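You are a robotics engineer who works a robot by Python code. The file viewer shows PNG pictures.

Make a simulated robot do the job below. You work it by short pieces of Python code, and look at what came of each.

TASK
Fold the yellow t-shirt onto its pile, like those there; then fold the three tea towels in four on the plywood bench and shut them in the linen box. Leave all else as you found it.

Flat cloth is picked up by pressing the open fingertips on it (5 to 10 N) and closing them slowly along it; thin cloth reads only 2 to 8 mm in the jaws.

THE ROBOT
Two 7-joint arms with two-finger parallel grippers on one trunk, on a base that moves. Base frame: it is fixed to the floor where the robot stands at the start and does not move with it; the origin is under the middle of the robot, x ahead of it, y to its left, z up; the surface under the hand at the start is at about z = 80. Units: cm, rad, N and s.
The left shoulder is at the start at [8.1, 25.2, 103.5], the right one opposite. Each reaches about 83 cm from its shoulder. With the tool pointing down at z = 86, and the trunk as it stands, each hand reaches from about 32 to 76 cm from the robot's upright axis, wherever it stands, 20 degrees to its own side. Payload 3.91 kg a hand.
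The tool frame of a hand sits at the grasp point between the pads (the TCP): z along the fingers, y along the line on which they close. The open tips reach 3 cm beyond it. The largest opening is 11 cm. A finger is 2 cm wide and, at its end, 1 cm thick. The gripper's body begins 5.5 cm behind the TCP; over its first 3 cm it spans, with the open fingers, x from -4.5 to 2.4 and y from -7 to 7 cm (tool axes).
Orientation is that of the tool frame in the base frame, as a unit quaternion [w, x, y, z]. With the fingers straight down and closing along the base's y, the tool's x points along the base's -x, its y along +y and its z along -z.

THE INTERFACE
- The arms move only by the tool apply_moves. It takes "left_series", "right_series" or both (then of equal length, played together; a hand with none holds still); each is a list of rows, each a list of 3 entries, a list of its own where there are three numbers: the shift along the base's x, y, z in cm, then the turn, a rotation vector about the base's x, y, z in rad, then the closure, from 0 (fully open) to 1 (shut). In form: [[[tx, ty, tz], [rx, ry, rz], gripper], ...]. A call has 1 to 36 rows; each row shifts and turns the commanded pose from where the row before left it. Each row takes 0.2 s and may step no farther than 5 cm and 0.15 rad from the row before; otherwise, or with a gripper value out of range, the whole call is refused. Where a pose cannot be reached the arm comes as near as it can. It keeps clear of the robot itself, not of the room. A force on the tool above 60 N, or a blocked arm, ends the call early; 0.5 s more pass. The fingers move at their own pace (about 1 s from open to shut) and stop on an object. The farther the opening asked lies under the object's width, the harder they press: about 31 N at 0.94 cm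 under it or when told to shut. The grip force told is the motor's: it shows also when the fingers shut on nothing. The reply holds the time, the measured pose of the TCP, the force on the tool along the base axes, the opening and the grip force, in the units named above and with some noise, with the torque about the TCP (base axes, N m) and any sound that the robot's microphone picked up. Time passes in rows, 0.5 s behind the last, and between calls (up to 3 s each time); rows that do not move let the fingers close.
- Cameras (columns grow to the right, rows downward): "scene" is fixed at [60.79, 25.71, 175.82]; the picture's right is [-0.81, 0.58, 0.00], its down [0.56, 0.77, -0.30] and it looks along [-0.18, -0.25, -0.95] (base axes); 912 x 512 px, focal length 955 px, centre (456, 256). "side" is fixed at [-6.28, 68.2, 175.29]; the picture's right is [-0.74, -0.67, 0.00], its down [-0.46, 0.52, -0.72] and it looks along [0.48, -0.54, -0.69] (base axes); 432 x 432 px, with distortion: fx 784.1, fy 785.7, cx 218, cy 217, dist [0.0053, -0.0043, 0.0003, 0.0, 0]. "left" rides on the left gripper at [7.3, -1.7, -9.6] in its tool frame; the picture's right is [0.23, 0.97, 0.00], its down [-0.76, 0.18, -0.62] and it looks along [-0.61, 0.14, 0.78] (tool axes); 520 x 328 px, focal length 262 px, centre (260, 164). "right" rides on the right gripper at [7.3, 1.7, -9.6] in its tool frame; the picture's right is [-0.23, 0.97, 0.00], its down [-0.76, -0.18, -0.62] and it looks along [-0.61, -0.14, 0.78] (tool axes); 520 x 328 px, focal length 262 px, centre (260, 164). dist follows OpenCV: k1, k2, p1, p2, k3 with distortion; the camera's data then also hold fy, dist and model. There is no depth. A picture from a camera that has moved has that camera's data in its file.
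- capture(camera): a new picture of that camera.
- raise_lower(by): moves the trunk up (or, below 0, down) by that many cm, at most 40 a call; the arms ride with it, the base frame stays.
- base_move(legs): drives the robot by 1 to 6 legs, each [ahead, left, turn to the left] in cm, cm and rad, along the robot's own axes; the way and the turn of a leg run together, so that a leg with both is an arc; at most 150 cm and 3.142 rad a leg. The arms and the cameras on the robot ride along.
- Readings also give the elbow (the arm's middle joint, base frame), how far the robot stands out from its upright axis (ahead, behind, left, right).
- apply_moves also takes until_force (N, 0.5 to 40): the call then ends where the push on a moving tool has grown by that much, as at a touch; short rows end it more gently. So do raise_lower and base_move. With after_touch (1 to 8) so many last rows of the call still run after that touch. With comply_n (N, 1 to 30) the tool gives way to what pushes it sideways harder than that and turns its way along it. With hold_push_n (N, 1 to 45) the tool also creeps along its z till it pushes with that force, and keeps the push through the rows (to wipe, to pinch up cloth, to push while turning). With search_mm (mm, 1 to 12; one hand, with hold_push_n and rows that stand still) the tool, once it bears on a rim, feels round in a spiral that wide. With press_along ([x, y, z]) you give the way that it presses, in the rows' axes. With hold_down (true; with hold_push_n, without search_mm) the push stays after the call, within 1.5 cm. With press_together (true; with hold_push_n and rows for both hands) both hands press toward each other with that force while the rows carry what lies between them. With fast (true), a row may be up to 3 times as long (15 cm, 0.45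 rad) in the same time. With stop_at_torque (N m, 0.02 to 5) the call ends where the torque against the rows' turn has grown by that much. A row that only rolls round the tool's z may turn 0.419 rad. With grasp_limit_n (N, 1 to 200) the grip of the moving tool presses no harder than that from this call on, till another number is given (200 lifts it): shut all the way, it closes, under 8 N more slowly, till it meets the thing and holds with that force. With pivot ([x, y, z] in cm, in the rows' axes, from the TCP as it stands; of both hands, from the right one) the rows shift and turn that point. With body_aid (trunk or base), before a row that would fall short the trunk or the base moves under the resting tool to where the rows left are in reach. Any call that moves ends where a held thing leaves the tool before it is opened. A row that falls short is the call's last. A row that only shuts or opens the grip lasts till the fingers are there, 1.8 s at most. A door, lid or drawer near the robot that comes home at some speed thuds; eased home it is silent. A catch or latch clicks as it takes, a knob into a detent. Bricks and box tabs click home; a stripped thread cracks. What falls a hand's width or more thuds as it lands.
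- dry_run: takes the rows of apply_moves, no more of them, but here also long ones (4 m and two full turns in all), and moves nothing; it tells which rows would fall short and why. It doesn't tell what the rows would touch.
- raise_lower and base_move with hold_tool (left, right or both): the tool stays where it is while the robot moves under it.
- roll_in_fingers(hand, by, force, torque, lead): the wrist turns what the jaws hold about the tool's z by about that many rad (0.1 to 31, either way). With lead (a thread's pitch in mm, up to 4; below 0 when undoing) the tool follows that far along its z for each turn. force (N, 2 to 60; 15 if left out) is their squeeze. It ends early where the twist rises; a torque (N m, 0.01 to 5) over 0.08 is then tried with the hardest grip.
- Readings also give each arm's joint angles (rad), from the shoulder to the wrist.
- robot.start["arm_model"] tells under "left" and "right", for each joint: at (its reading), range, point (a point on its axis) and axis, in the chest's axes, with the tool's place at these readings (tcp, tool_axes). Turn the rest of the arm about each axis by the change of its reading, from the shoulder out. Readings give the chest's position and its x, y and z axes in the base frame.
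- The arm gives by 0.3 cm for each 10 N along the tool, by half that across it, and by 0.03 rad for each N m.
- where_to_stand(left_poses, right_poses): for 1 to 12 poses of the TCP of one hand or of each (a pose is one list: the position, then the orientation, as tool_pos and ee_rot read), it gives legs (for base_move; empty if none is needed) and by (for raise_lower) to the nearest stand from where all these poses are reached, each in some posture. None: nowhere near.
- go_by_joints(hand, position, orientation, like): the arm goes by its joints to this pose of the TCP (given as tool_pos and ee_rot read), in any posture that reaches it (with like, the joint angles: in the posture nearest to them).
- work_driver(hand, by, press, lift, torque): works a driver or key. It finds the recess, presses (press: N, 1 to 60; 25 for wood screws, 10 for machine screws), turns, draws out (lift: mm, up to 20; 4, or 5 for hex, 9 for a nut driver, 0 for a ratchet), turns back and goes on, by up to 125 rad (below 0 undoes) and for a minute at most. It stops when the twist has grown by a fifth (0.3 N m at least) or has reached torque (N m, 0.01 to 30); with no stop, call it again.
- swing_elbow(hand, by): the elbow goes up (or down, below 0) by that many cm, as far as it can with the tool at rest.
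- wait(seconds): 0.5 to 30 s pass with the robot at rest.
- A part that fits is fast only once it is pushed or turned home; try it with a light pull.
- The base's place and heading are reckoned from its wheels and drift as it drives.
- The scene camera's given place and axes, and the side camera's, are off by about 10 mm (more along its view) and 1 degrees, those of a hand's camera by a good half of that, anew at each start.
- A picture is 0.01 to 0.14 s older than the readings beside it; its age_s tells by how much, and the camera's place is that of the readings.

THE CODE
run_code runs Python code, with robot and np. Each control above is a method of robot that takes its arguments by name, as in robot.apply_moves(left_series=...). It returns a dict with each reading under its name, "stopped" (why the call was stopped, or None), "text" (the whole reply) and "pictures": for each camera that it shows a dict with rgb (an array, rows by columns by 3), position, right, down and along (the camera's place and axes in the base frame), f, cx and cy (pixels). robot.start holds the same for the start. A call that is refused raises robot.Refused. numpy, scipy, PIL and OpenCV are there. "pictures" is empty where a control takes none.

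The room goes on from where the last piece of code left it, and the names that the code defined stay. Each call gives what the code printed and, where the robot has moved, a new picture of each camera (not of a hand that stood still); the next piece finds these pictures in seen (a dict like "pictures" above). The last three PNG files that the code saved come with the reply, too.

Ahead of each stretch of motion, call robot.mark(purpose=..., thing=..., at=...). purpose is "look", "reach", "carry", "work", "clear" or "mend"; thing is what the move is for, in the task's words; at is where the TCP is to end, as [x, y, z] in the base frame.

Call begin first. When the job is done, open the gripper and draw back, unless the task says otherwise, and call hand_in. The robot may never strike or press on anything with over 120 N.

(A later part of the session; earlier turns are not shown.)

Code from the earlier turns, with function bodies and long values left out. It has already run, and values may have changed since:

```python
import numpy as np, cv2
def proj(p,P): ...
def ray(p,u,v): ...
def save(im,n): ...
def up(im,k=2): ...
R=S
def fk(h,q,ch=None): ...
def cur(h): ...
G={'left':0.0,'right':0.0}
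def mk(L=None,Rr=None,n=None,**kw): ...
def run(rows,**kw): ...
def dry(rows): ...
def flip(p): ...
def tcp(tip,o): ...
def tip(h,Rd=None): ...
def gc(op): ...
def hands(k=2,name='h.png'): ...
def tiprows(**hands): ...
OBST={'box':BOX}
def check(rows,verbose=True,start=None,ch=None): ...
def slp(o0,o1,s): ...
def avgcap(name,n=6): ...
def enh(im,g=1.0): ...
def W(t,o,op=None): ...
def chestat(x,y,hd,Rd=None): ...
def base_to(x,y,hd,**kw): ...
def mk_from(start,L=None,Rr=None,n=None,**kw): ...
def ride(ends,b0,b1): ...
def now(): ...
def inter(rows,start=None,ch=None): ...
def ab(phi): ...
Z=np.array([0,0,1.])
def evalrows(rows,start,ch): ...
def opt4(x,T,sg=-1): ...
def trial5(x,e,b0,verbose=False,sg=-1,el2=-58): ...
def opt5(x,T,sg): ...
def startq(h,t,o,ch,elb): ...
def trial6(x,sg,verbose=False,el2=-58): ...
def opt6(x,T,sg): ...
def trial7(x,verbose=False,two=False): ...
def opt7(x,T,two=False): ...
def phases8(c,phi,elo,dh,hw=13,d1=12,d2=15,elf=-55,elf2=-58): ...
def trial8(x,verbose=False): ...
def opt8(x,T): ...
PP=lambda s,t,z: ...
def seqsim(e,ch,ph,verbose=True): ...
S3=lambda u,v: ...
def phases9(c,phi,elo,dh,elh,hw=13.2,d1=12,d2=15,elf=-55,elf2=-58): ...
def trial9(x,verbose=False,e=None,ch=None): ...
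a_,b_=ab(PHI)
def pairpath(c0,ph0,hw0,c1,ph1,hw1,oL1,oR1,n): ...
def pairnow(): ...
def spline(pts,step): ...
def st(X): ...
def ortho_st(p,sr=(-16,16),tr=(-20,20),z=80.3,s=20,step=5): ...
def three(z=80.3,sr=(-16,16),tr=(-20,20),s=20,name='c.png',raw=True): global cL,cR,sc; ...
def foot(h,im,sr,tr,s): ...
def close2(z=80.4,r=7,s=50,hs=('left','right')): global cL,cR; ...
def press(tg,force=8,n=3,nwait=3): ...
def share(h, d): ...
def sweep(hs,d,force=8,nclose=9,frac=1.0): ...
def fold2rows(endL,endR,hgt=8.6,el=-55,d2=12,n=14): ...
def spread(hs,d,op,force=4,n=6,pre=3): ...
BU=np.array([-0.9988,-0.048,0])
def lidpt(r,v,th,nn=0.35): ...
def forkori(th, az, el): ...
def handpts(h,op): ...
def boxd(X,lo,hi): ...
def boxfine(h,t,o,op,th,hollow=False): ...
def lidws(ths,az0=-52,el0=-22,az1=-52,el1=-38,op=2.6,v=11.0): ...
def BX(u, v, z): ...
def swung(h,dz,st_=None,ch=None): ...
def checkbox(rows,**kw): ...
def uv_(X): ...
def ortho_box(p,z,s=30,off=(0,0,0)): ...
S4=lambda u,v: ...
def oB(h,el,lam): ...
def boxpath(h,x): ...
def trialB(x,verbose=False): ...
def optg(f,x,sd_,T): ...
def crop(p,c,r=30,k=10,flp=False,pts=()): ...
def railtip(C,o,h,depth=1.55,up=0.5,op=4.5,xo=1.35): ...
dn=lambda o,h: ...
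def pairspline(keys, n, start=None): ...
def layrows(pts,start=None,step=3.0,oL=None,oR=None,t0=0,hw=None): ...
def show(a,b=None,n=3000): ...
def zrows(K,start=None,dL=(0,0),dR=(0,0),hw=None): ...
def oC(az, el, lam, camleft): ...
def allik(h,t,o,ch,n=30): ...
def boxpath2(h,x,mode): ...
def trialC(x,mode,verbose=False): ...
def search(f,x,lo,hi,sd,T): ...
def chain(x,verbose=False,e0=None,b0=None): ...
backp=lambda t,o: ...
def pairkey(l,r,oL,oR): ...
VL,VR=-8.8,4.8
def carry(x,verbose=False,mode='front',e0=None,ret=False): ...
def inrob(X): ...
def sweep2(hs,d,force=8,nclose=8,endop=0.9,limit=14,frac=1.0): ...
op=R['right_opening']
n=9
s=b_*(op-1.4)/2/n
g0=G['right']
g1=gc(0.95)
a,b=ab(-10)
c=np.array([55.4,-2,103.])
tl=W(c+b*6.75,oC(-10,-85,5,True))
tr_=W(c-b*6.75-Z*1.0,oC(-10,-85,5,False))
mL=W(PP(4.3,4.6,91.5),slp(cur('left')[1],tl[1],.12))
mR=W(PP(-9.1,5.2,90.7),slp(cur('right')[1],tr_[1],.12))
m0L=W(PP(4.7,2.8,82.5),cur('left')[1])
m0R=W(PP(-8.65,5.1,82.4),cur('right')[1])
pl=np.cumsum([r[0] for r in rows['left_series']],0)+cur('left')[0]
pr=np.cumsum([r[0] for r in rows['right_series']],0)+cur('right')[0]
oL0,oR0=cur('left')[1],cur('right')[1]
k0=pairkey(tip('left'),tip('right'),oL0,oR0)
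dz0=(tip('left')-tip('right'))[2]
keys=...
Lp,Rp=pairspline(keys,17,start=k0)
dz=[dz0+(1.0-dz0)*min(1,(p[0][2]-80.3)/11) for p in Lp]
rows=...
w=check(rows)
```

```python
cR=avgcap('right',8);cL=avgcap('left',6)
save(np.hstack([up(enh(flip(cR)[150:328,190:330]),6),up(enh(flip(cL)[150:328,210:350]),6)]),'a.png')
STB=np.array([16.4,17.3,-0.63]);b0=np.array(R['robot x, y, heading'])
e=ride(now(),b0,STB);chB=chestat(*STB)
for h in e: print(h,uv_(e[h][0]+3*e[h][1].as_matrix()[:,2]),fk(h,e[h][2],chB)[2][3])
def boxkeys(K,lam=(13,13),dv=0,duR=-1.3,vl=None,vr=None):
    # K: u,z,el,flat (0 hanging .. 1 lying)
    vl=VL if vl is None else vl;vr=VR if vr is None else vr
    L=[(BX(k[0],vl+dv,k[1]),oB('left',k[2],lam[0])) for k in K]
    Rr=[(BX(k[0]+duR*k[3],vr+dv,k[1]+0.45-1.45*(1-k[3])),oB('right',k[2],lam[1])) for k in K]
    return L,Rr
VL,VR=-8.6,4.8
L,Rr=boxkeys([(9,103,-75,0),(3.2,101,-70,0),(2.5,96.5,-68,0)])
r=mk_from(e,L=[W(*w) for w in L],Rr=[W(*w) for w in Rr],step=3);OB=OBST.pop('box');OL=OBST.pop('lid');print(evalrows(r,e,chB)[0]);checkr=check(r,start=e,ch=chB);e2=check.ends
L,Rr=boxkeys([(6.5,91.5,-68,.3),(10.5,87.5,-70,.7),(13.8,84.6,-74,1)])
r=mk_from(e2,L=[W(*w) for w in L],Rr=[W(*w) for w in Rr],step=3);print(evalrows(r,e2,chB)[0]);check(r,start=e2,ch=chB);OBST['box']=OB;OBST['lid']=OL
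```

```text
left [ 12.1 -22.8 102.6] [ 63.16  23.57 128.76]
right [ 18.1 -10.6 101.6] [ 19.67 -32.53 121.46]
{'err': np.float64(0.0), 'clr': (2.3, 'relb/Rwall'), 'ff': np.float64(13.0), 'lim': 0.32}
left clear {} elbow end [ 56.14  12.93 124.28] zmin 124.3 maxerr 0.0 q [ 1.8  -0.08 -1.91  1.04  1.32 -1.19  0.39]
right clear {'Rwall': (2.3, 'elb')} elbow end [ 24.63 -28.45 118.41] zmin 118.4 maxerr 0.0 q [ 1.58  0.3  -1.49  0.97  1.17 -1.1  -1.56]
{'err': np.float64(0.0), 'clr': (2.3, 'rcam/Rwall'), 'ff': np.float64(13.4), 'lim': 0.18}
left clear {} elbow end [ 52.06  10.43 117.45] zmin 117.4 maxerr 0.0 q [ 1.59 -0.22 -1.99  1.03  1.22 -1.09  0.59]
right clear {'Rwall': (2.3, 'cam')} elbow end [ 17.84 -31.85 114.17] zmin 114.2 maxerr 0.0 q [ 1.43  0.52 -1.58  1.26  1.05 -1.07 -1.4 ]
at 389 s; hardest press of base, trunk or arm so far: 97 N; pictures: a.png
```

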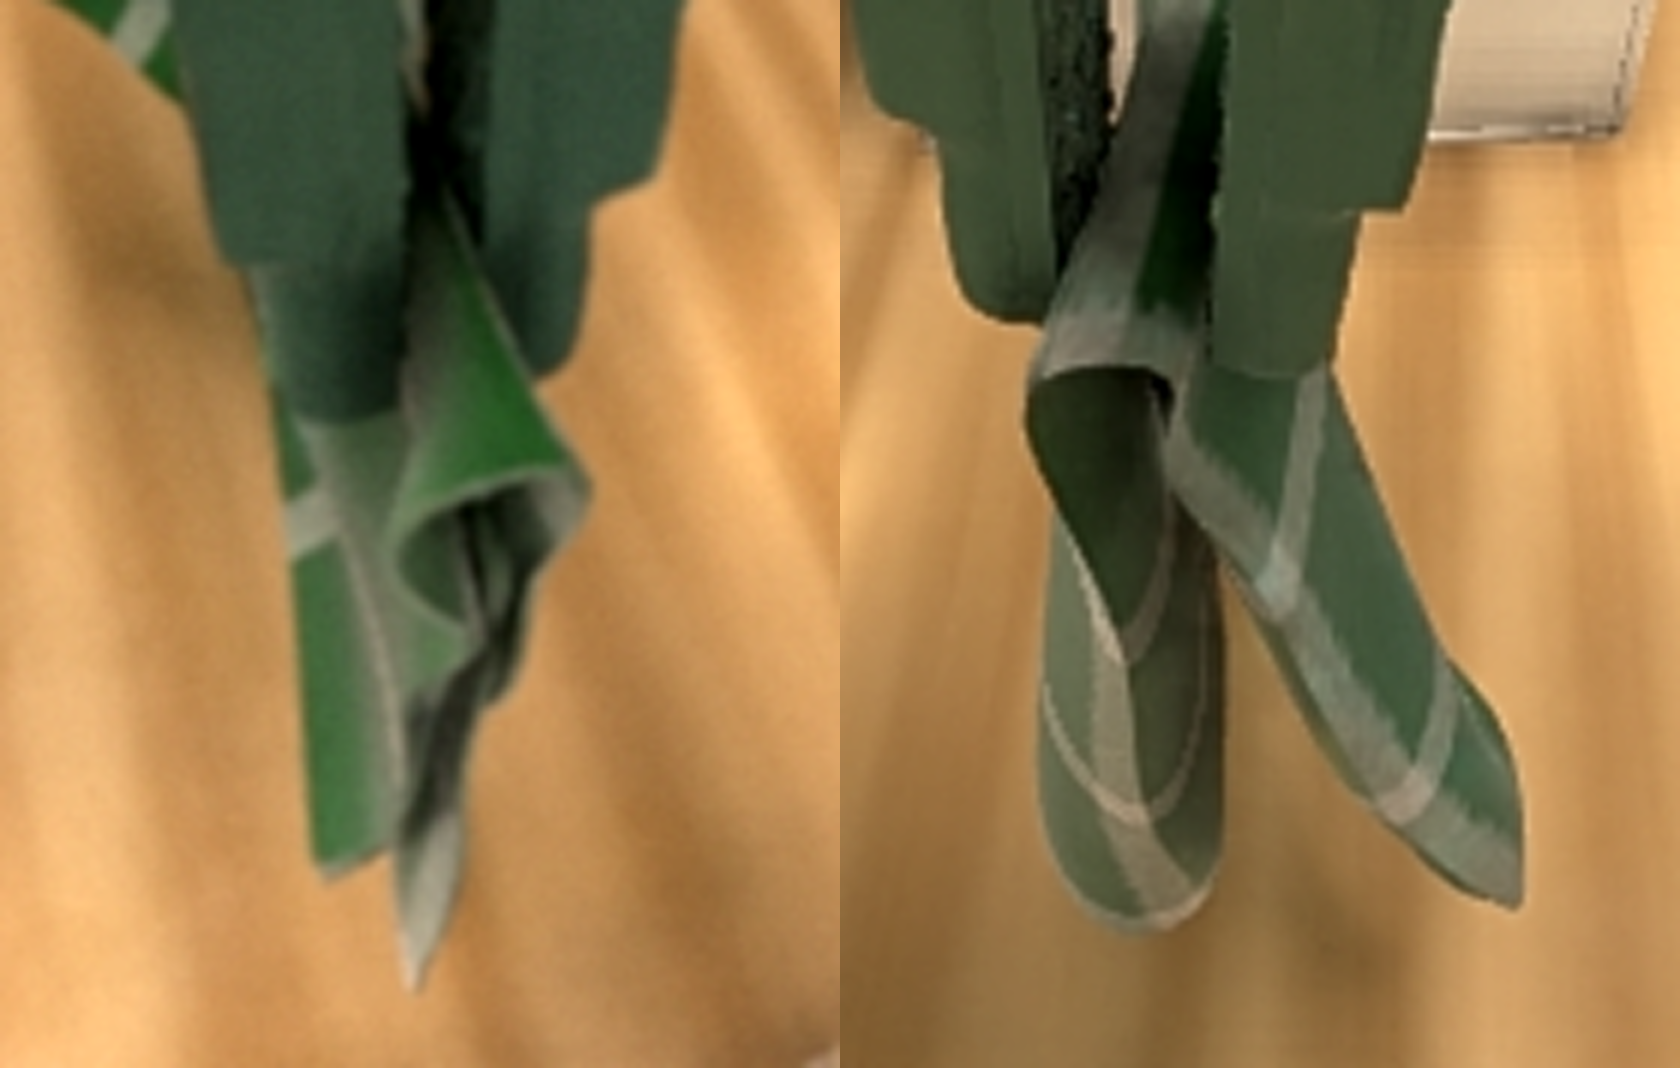

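```python
KB=[(17.6,102,-83,0),(17.6,97,-83,0),(16.3,93.2,-82,0.1),(13,90.6,-80,.3),(9,87.6,-77,.7),(5.2,84.0,-74,1)]
def backrows(e,K,lam,step=3):
    L,Rr=boxkeys(K,lam,duR=1.3);return mk_from(e,L=[W(*w) for w in L],Rr=[W(*w) for w in Rr],step=step)
def tryB(x,verbose=False):
    base=np.array(x[:3]);e=ride(now(),b0,base);ch=chestat(*base);res=[]
    OB=OBST.pop('box');OL=OBST.pop('lid')
    try:
        m0=evalrows({h+'_series':[[[0,0,0],[0,0,0],1]] for h in e},e,ch)[0];res.append(m0)
        if abs(x[5])>2: e['right']=swung('right',x[5],e['right'],ch)
        for K in(KB[:1],KB[1:3],KB[3:]):
            m,e=evalrows(backrows(e,K,x[3:5],5),e,ch);res.append(m)
            if verbose: print(m,[np.round(v[2],2) for v in e.values()],[np.round(fk(h,v[2],ch)[2][3]) for h,v in e.items()])
    finally: OBST['box']=OB;OBST['lid']=OL
    if verbose: print('ride',m0)
    return sum(min(0,m['clr'][0]-1.8)*0.8+min(0,m['ff']-13)*0.7+min(0,m['lim']-0.12)*8-m['err'] for m in res)+4*min(0,min(v[2][3] for v in e.values())-0.65)-0.3*(abs(x[5])>2)
print(tryB([16.4,17.3,-.63,13,13,0],True))
xk=search(tryB,[16.4,17.3,-.63,13,13,0],[13,10,-.85,6,6,-12],[16.8,22,-.45,14,15,12],[.7,1,.03,1.5,1.5,3],80);tryB(xk,True)
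```

```text
{'err': np.float64(0.0), 'clr': (1.1, 'relb/Rwall'), 'ff': np.float64(13.2), 'lim': 0.28} [array([ 1.87, -0.12, -1.75,  1.26,  1.51, -1.28,  0.53]), array([ 1.69,  0.65, -1.52,  1.52,  1.26, -1.5 , -1.39])] [array([ 55.,  12., 127.]), array([ 15., -35., 122.])]
{'err': np.float64(0.0), 'clr': (1.2, 'relb/Rwall'), 'ff': np.float64(13.4), 'lim': 0.26} [array([ 1.74, -0.14, -1.86,  1.2 ,  1.4 , -1.16,  0.54]), array([ 1.56,  0.6 , -1.57,  1.43,  1.16, -1.33, -1.38])] [array([ 55.,  12., 122.]), array([ 16., -34., 118.])]
{'err': np.float64(0.0), 'clr': (2.4, 'rcam/Rwall'), 'ff': np.float64(13.4), 'lim': 0.24} [array([ 1.56, -0.16, -1.98,  0.83,  1.3 , -1.  ,  0.33]), array([ 1.43,  0.29, -1.56,  0.9 ,  1.12, -1.03, -1.55])] [array([ 53.,  12., 117.]), array([ 24., -27., 114.])]
ride {'err': np.float64(0.0), 'clr': (3.4, 'relb/Rwall'), 'ff': np.float64(13.7), 'lim': 0.34}
-1.04
search 6 0.0 [16.23 18.87 -0.63 13.   13.49  0.  ]
{'err': np.float64(0.0), 'clr': (2.3, 'rcam/Rwall'), 'ff': np.float64(13.1), 'lim': 0.23} [array([ 1.86, -0.17, -1.74,  1.16,  1.52, -1.28,  0.48]), array([ 1.69,  0.65, -1.52,  1.48,  1.26, -1.48, -1.43])] [array([ 54.,  12., 127.]), array([ 15., -33., 122.])]
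{'err': np.float64(0.0), 'clr': (2.3, 'rcam/Rwall'), 'ff': np.float64(13.3), 'lim': 0.21} [array([ 1.72, -0.19, -1.85,  1.09,  1.42, -1.16,  0.48]), array([ 1.56,  0.6 , -1.57,  1.39,  1.16, -1.32, -1.42])] [array([ 53.,  12., 122.]), array([ 16., -32., 118.])]
{'err': np.float64(0.0), 'clr': (2.5, 'rcam/Rwall'), 'ff': np.float64(13.2), 'lim': 0.16} [array([ 1.53, -0.24, -1.96,  0.67,  1.34, -1.  ,  0.24]), array([ 1.43,  0.27, -1.55,  0.83,  1.14, -1.01, -1.61])] [array([ 51.,  12., 116.]), array([ 24., -25., 114.])]
ride {'err': np.float64(0.0), 'clr': (5.0, 'relb/Rwall'), 'ff': np.float64(13.7), 'lim': 0.34}
at 389 s; hardest press of base, trunk or arm so far: 97 N; pictures: none, as the robot has not moved
```

```python
STB=np.array([16.4,18.3,-.635])
base_to(*STB);print(R['stopped'],R['robot x, y, heading'],uv_(tip('left')),uv_(tip('right')),R['right_elbow'],R['left_opening'],R['right_opening'])
cR=avgcap('right',5);cL=avgcap('left',5)
def drawbox(p,k=2):
    im=up(enh(p['rgb']),k).copy()
    for z,uu,vv,col in((88.8,(0,18.9),(-12.1,12.1),(255,0,255)),(88.8,(-.7,19.6),(-12.8,12.8),(0,255,255))):
        P=[BX(uu[0],vv[0],z),BX(uu[1],vv[0],z),BX(uu[1],vv[1],z),BX(uu[0],vv[1],z)]
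        for i in range(4):
            X=P[i]+(P[(i+1)%4]-P[i])*np.linspace(0,1,30)[:,None];uv,d=proj(p,X)
            for (u,v),dd in zip(uv,d):
                if dd>1 and abs(u)<2000 and abs(v)<2000: cv2.circle(im,(int((u+.5)*k),int((v+.5)*k)),1,col,-1)
    return np.ascontiguousarray(im[::-1,::-1])
save(np.vstack([drawbox(cL),drawbox(cR)]),'h.png')
```

```text
None [16.4, 18.86, -0.638] [ 12.4 -23.6 102.6] [ 18.4 -11.5 101.6] [19.19, -31.51, 121.41] 1.21 0.5
at 391 s; hardest press of base, trunk or arm so far: 97 N; pictures: scene, right, left, side, h.png
```

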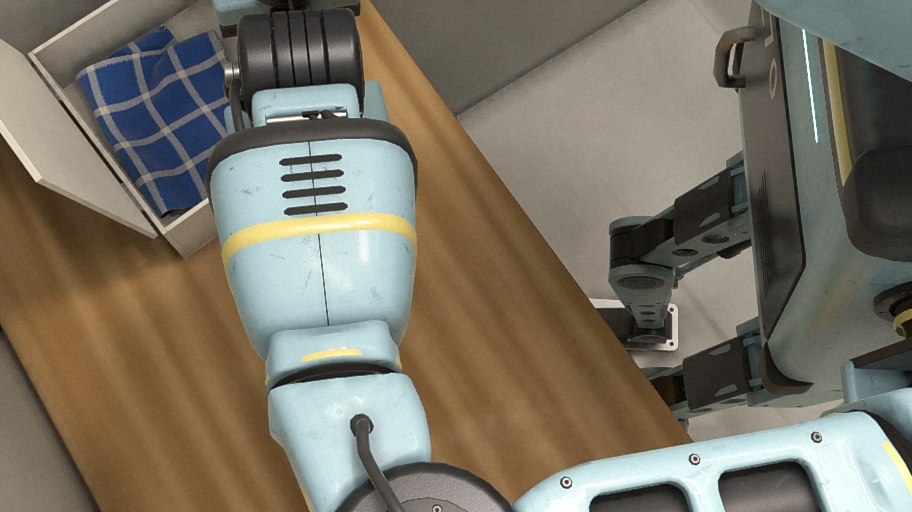

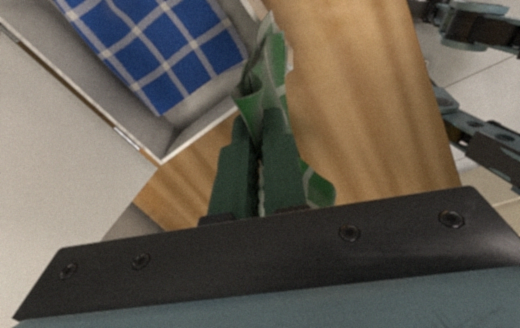

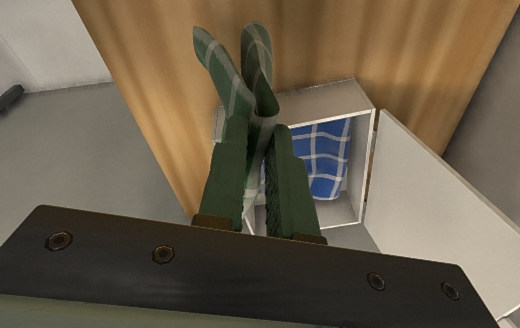

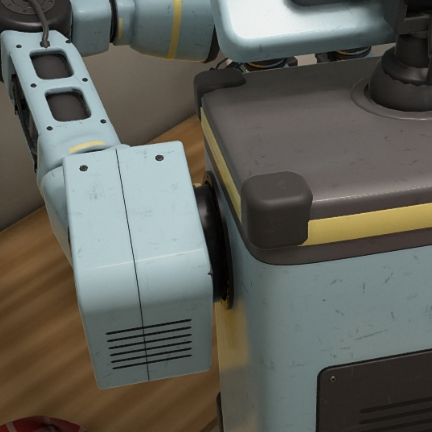

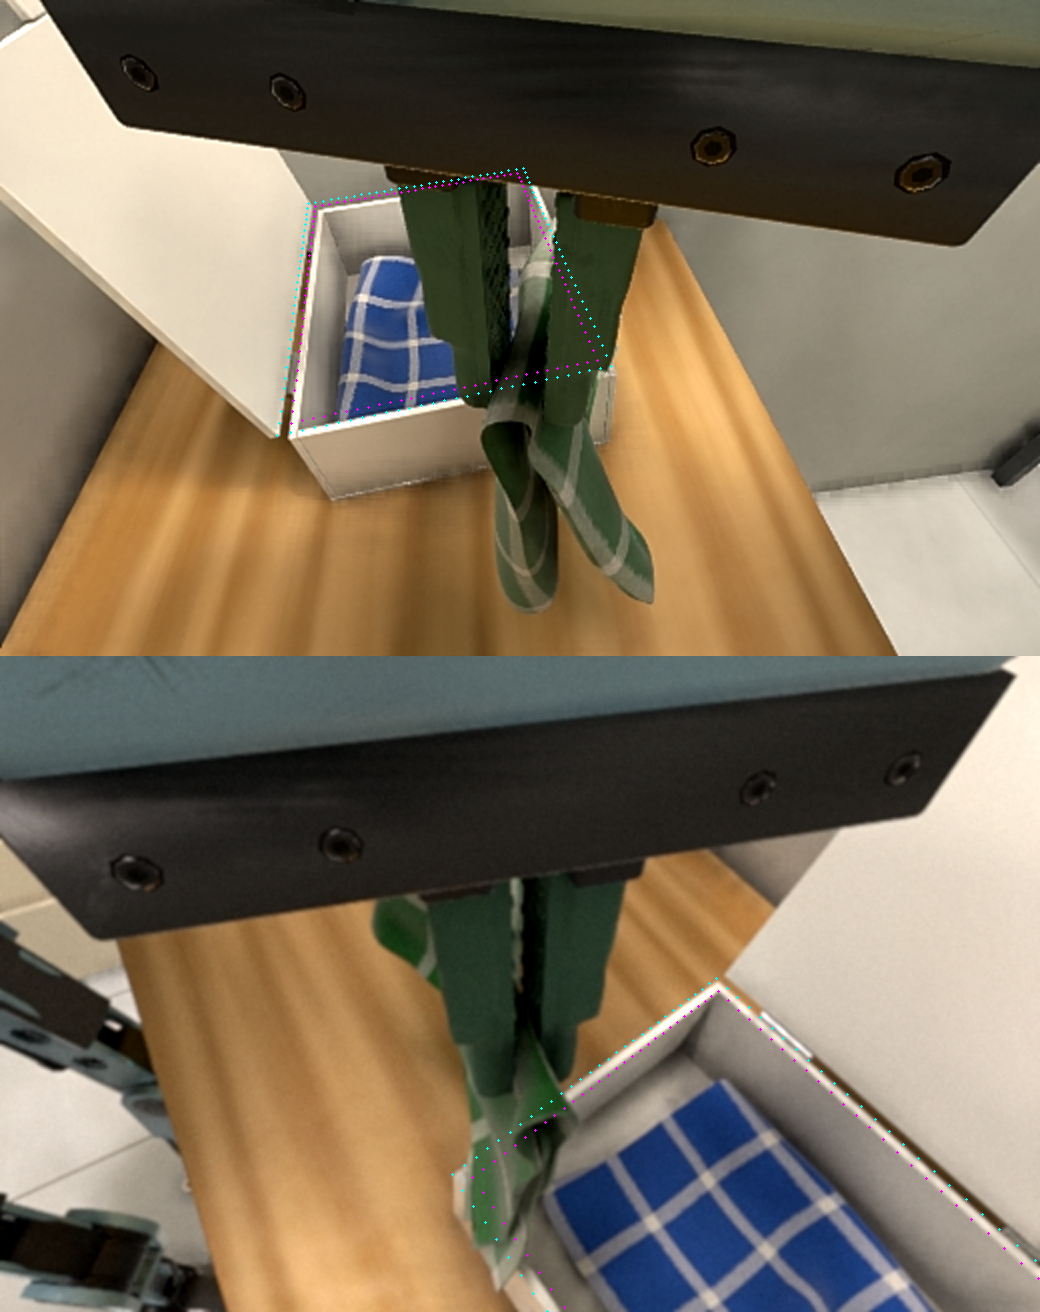

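```python
LAM=(13,13)
L,Rr=boxkeys([(17.4,101.8,-83,0)],LAM,duR=1.3)
k0=pairkey(tip('left'),tip('right'),cur('left')[1],cur('right')[1]);k1=pairkey(L[0][0],Rr[0][0],L[0][1],Rr[0][1])
Lp,Rp=pairspline([k1],9,start=k0)
rows=tiprows(left=[(p+Z*.5,o) for p,o in Lp],right=[(p-Z*.5,o) for p,o in Rp])
w=checkbox(rows);inter(rows);e=check.ends
r2=backrows(e,KB[1:],LAM);checkbox(r2,start=e)
if w>1.5 and dry({k:rows[k]+r2[k] for k in rows}):
    run(rows);print(R['stopped'],uv_(tip('left')),uv_(tip('right')),R['right_elbow'],R['left_opening'],R['right_opening'])
    cR=avgcap('right',5);cL=avgcap('left',5);save(np.vstack([drawbox(cL),drawbox(cR)]),'h.png')
```

```text
left clear {} elbow end [ 54.35  12.26 126.97] zmin 127.0 maxerr 0.0 q [ 1.86 -0.14 -1.75  1.21  1.51 -1.28  0.51]
right clear {'Rwall': (2.2, 'elb')} elbow end [ 15.25 -33.62 122.28] zmin 121.5 maxerr 0.0 q [ 1.69  0.63 -1.52  1.48  1.26 -1.48 -1.42]
arm-arm: fore-fore 13.4 fore-hand 12.8 hand-hand 12.8
left clear {} elbow end [ 52.3   11.81 116.23] zmin 116.2 maxerr 0.0 q [ 1.55 -0.19 -1.97  0.75  1.32 -1.    0.29]
right clear {'Rwall': (2.2, 'cam')} elbow end [ 24.11 -26.02 113.64] zmin 113.6 maxerr 0.0 q [ 1.43  0.27 -1.55  0.84  1.14 -1.01 -1.6 ]
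18 rows: every row is in reach
None [ 17.4  -8.6 101.8] [ 17.5   4.8 100.9] [15.21, -33.52, 122.02] 1.18 0.47
at 394 s; hardest press of base, trunk or arm so far: 97 N; pictures: scene, right, left, side, h.png
```

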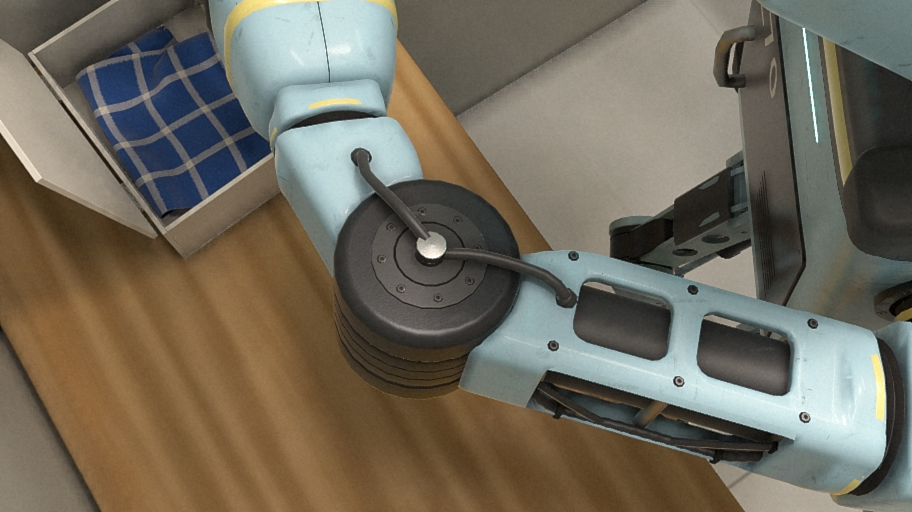

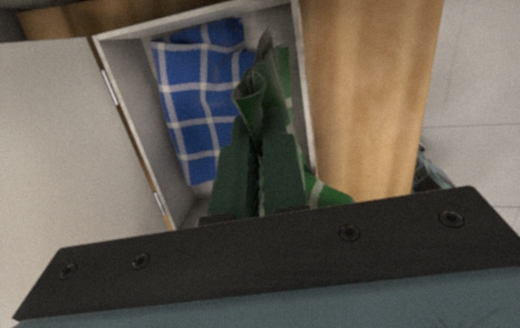

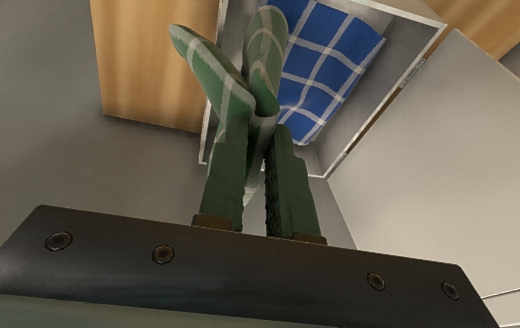

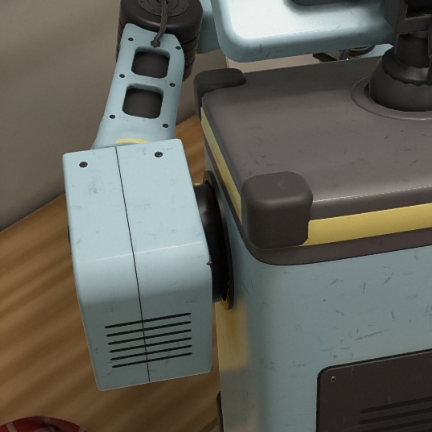

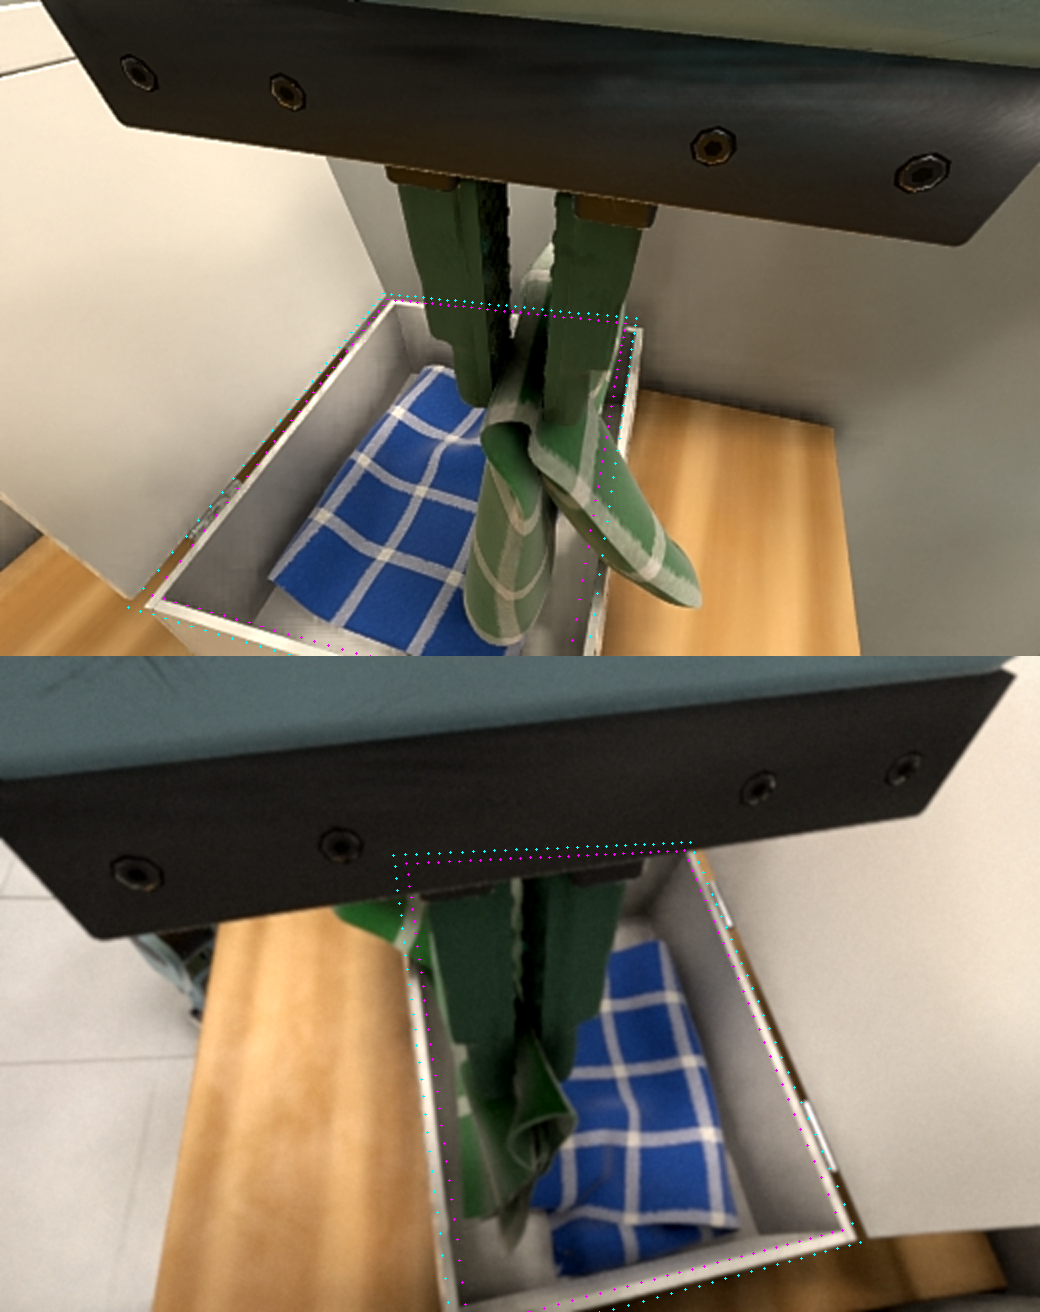

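```python
def onsphere(p,uv,c,r):
    d=ray(p,*uv);o=np.array(p['position']);d=d/np.linalg.norm(d);b=d@(c-o);disc=b*b-((c-o)@(c-o)-r*r)
    return o+d*(b+np.sqrt(max(0,disc)))
f2=lambda u,v:(519-(u-.5)/2,327-(v-.5)/2)
for nm,uv in(('front L',(698,603)),('back L',(500,643)),('back L inner',(468,610))): print(nm,uv_(onsphere(cL,f2(*uv),tip('left'),11.7)))
for nm,uv in(('back R',(512,1250-656)),('front R',(465,1215-656))): print(nm,uv_(onsphere(cR,f2(*uv),tip('right'),10.8)))
for K in([(19,99.5,-90,0),(19.3,95.5,-92,0),(17.5,92.8,-90,0.1),(13.5,90.8,-85,.3),(9,87.8,-79,.7),(5.4,84.2,-74,1)],):
    r=backrows(now(),K,LAM,2.2);checkbox(r);inter(r);dry(r)
    L,Rr=boxkeys(K,LAM,duR=1.3)
    print([boxfine('left',*w,1.2,103,True) for w in L],[boxfine('right',*w,0.6,103,True) for w in Rr])
```

```text
front L [23.4 -8.5 91.7]
back L [ 16.4 -11.   90.4]
back L inner [ 14.8 -10.1  90.5]
back R [16.9  9.6 91.2]
front R [18.5  7.9 90.6]
left clear {} elbow end [ 52.28  11.91 116.17] zmin 116.2 maxerr 0.0 q [ 1.54 -0.19 -1.95  0.76  1.3  -1.01  0.29]
right clear {'Rwall': (2.3, 'cam')} elbow end [ 23.83 -26.13 113.64] zmin 113.6 maxerr 0.0 q [ 1.43  0.28 -1.53  0.86  1.13 -1.02 -1.6 ]
arm-arm: fore-fore 13.4 fore-hand 12.9 hand-hand 12.9
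13 rows: every row is in reach
[array([18.4, 16.9, 10.5, 20.3]), array([14.2, 15.9,  6.5, 19.7]), array([11.7, 13.9,  3.8, 17.4]), array([ 9.3, 10.4,  3. , 13.1]), array([5.3, 6.5, 2.2, 8.6]), array([0.9, 3.1, 1.4, 5.5])] [array([17. , 16.5,  9.5, 20.4]), array([13. , 15.6,  5.5, 19.8]), array([10.4, 13.7,  2.9, 17.6]), array([ 8.2, 10.6,  3.9, 13.8]), array([4.9, 7.2, 6.3, 9.8]), array([3.3, 4.3, 5.4, 7. ])]
at 394 s; hardest press of base, trunk or arm so far: 97 N; pictures: scene, side
```

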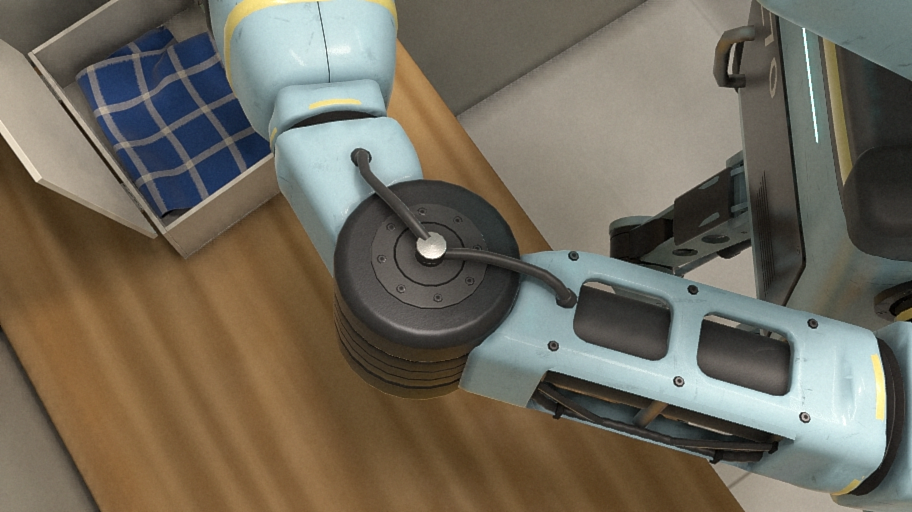

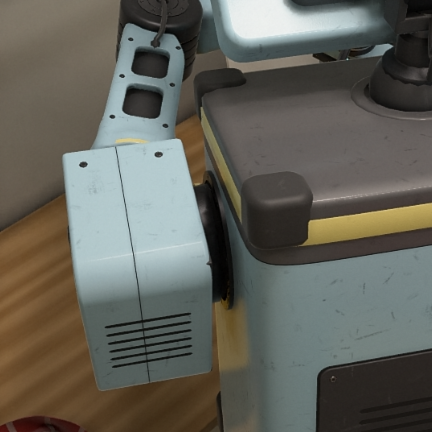

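```python
K=[(20.6,101.3,-90,0),(22,98.6,-95,0),(21,95.7,-94,0),(17.5,93.3,-90,0.1),(13.5,91,-85,.3),(9,87.9,-79,.7),(5.8,85.0,-76,1)]
def boxrun(K,lam,step=2.2,duR=1.3,dv=0,start=None):
    t=uv_(tip('left'));el0=start
    Kk=np.array([start]+list(K),float);P=spline(Kk,step)
    L,Rr=boxkeys(P,lam,duR=duR,dv=dv);return tiprows(left=L,right=Rr),L,Rr
rows,L,Rr=boxrun(K,LAM,start=(17.4,101.8,-83,0))
w=checkbox(rows);inter(rows)
print(np.min([boxfine('left',*w_,1.2,103,True) for w_ in L],0),np.min([boxfine('right',*w_,0.6,103,True) for w_ in Rr],0))
if w>1.3 and dry(rows):
    run(rows);print(R['stopped'],uv_(tip('left')),uv_(tip('right')),R['right_elbow'],R['left_opening'],R['right_opening'],R['left_force'],R['right_force'],R['left_joint angles'])
    cR=avgcap('right',5);cL=avgcap('left',5);save(np.vstack([drawbox(cL),drawbox(cR)]),'h.png')
```

```text
left clear {} elbow end [ 52.83  12.19 116.64] zmin 116.6 maxerr 0.0 q [ 1.56 -0.17 -1.92  0.79  1.33 -1.02  0.27]
right clear {'Rwall': (2.1, 'elb')} elbow end [ 24.04 -26.19 114.19] zmin 114.2 maxerr 0.0 q [ 1.45  0.27 -1.54  0.86  1.14 -1.07 -1.6 ]
arm-arm: fore-fore 13.4 fore-hand 12.8 hand-hand 12.8
[2.  3.3 1.6 5.7] [3.6 4.5 2.9 7.2]
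13 rows: every row is in reach
None [ 5.9 -8.6 85. ] [ 7.1  4.8 85.5] [23.97, -26.3, 114.1] 1.18 0.47 [0.1, -0.1, -0.1] [0.2, 0.8, -0.8] [1.562, -0.173, -1.927, 0.791, 1.335, -1.023, 0.272]
at 397 s; hardest press of base, trunk or arm so far: 97 N; pictures: scene, right, left, side, h.png
```

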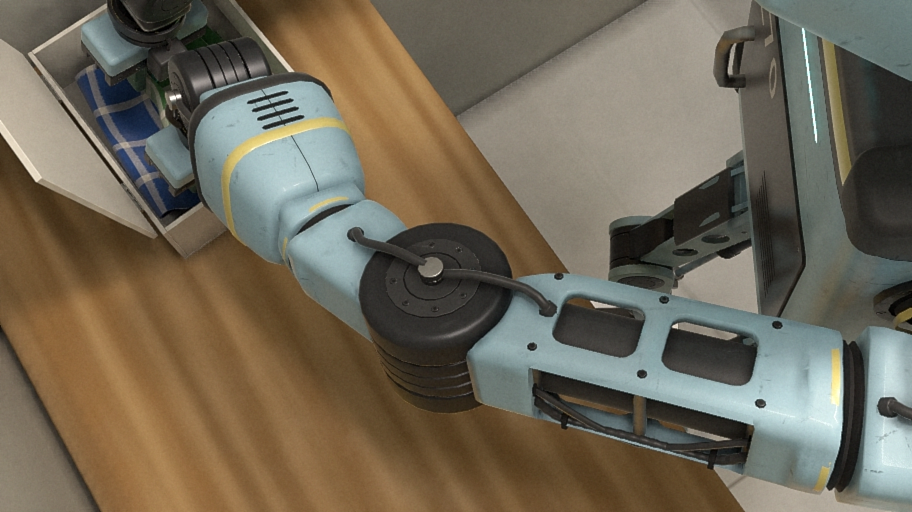

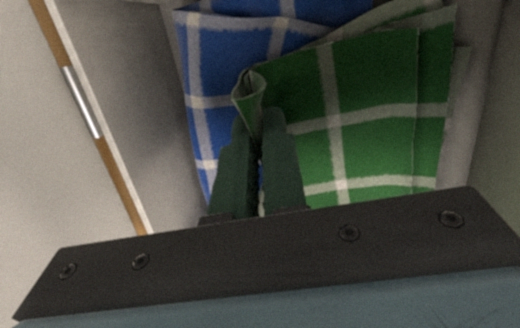

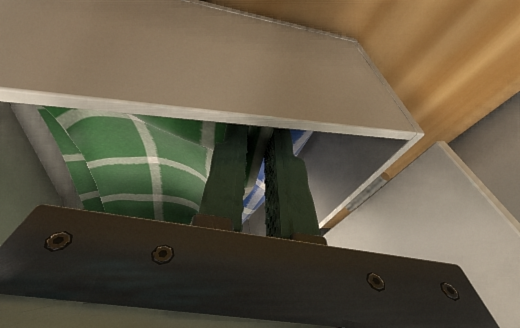

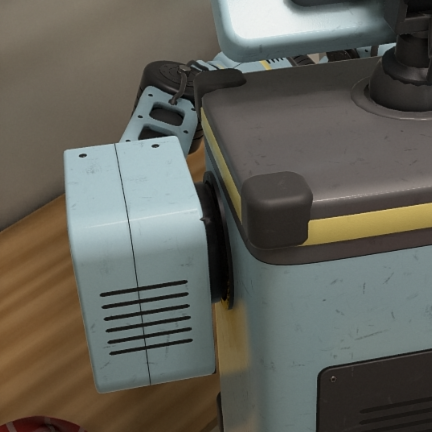

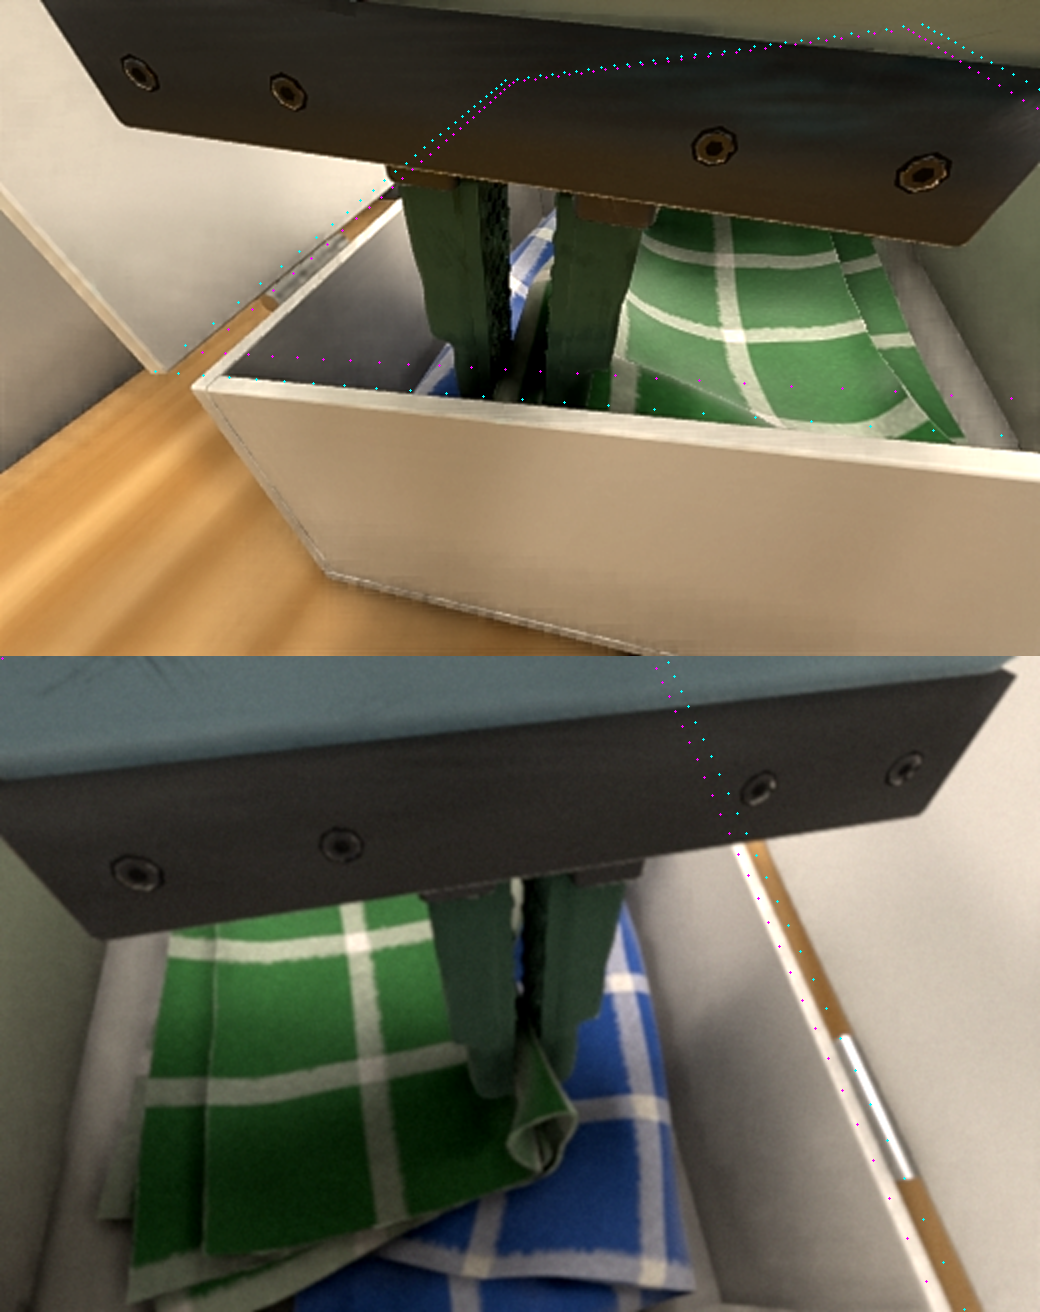

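```python
oL=oB('left',-77,13);oR=oB('right',-77,13)
zl=-oL.as_matrix()[:,2];zr=-oR.as_matrix()[:,2]
pL=BX(5.5,-8.55,84.2);pR=BX(6.7,4.9,83.9)
L=[(pL,oL,1),(pL-BU*0.4,oL,gc(2.6)),(pL-BU*0.7+zl*0.6,oL,gc(3.8)),(pL-BU*.7+zl*2.5,oL,gc(3.8)),(pL+zl*5.5,oL,gc(3.8)),(pL+BU*1.2+zl*9,oL,gc(3.8)),(pL+BU*2.5+zl*11,oL,gc(3.8))]
Rr=[(pR,oR,1),(pR-BU*0.5,oR,gc(2.4)),(pR-BU*0.9+zr*0.6,oR,gc(3.8)),(pR-BU*.9+zr*2.5,oR,gc(3.8)),(pR+zr*5.5,oR,gc(3.8)),(pR+BU*1.2+zr*9,oR,gc(3.8)),(pR+BU*2.5+zr*11,oR,gc(3.8))]
rows=tiprows(left=L,right=Rr)
print([boxfine('left',w_[0],w_[1],3.8,103,True) for w_ in L[:4]],[boxfine('right',w_[0],w_[1],3.8,103,True) for w_ in Rr[:4]])
w=checkbox(rows);inter(rows)
if w>1.3 and dry(rows):
    robot.mark(purpose='clear',thing='green tea towel',at=list(map(float,tcp(Rr[-1][0],oR))))
    run(rows);print(R['stopped'],uv_(tip('left')),uv_(tip('right')))
    cR=avgcap('right',5);cL=avgcap('left',5);save(np.vstack([up(enh(flip(cL)),2),up(enh(flip(cR)),2)]),'h.png')
    save(np.hstack([ortho_box(cL,82.2),ortho_box(cR,82.5)]),'c.png')
```

```text
[array([1.4, 2.6, 1.4, 4.1]), array([1.4, 2.2, 1.4, 3.7]), array([2. , 2.2, 1.4, 3.6]), array([3.8, 3.1, 1.4, 3.7])] [array([3.5, 3.6, 3.9, 5.3]), array([3.9, 3.1, 3.4, 4.8]), array([4.4, 3. , 3.1, 4.6]), array([4.8, 3.8, 3.5, 4.7])]
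left clear {} elbow end [ 56.74  14.44 123.75] zmin 116.0 maxerr 0.0 q [ 1.78 -0.05 -1.87  1.23  1.36 -1.18  0.51]
right clear {'Rwall': (2.8, 'cam')} elbow end [ 18.77 -31.3  118.35] zmin 113.4 maxerr 0.0 q [ 1.57  0.5  -1.52  1.34  1.14 -1.3  -1.39]
arm-arm: fore-fore 13.4 fore-hand 13.2 hand-hand 13.2
7 rows: every row is in reach
None [ 10.4 -10.9  94.6] [11.6  2.6 94.3]
at 400 s; hardest press of base, trunk or arm so far: 97 N; pictures: scene, right, left, side, h.png, c.png
```

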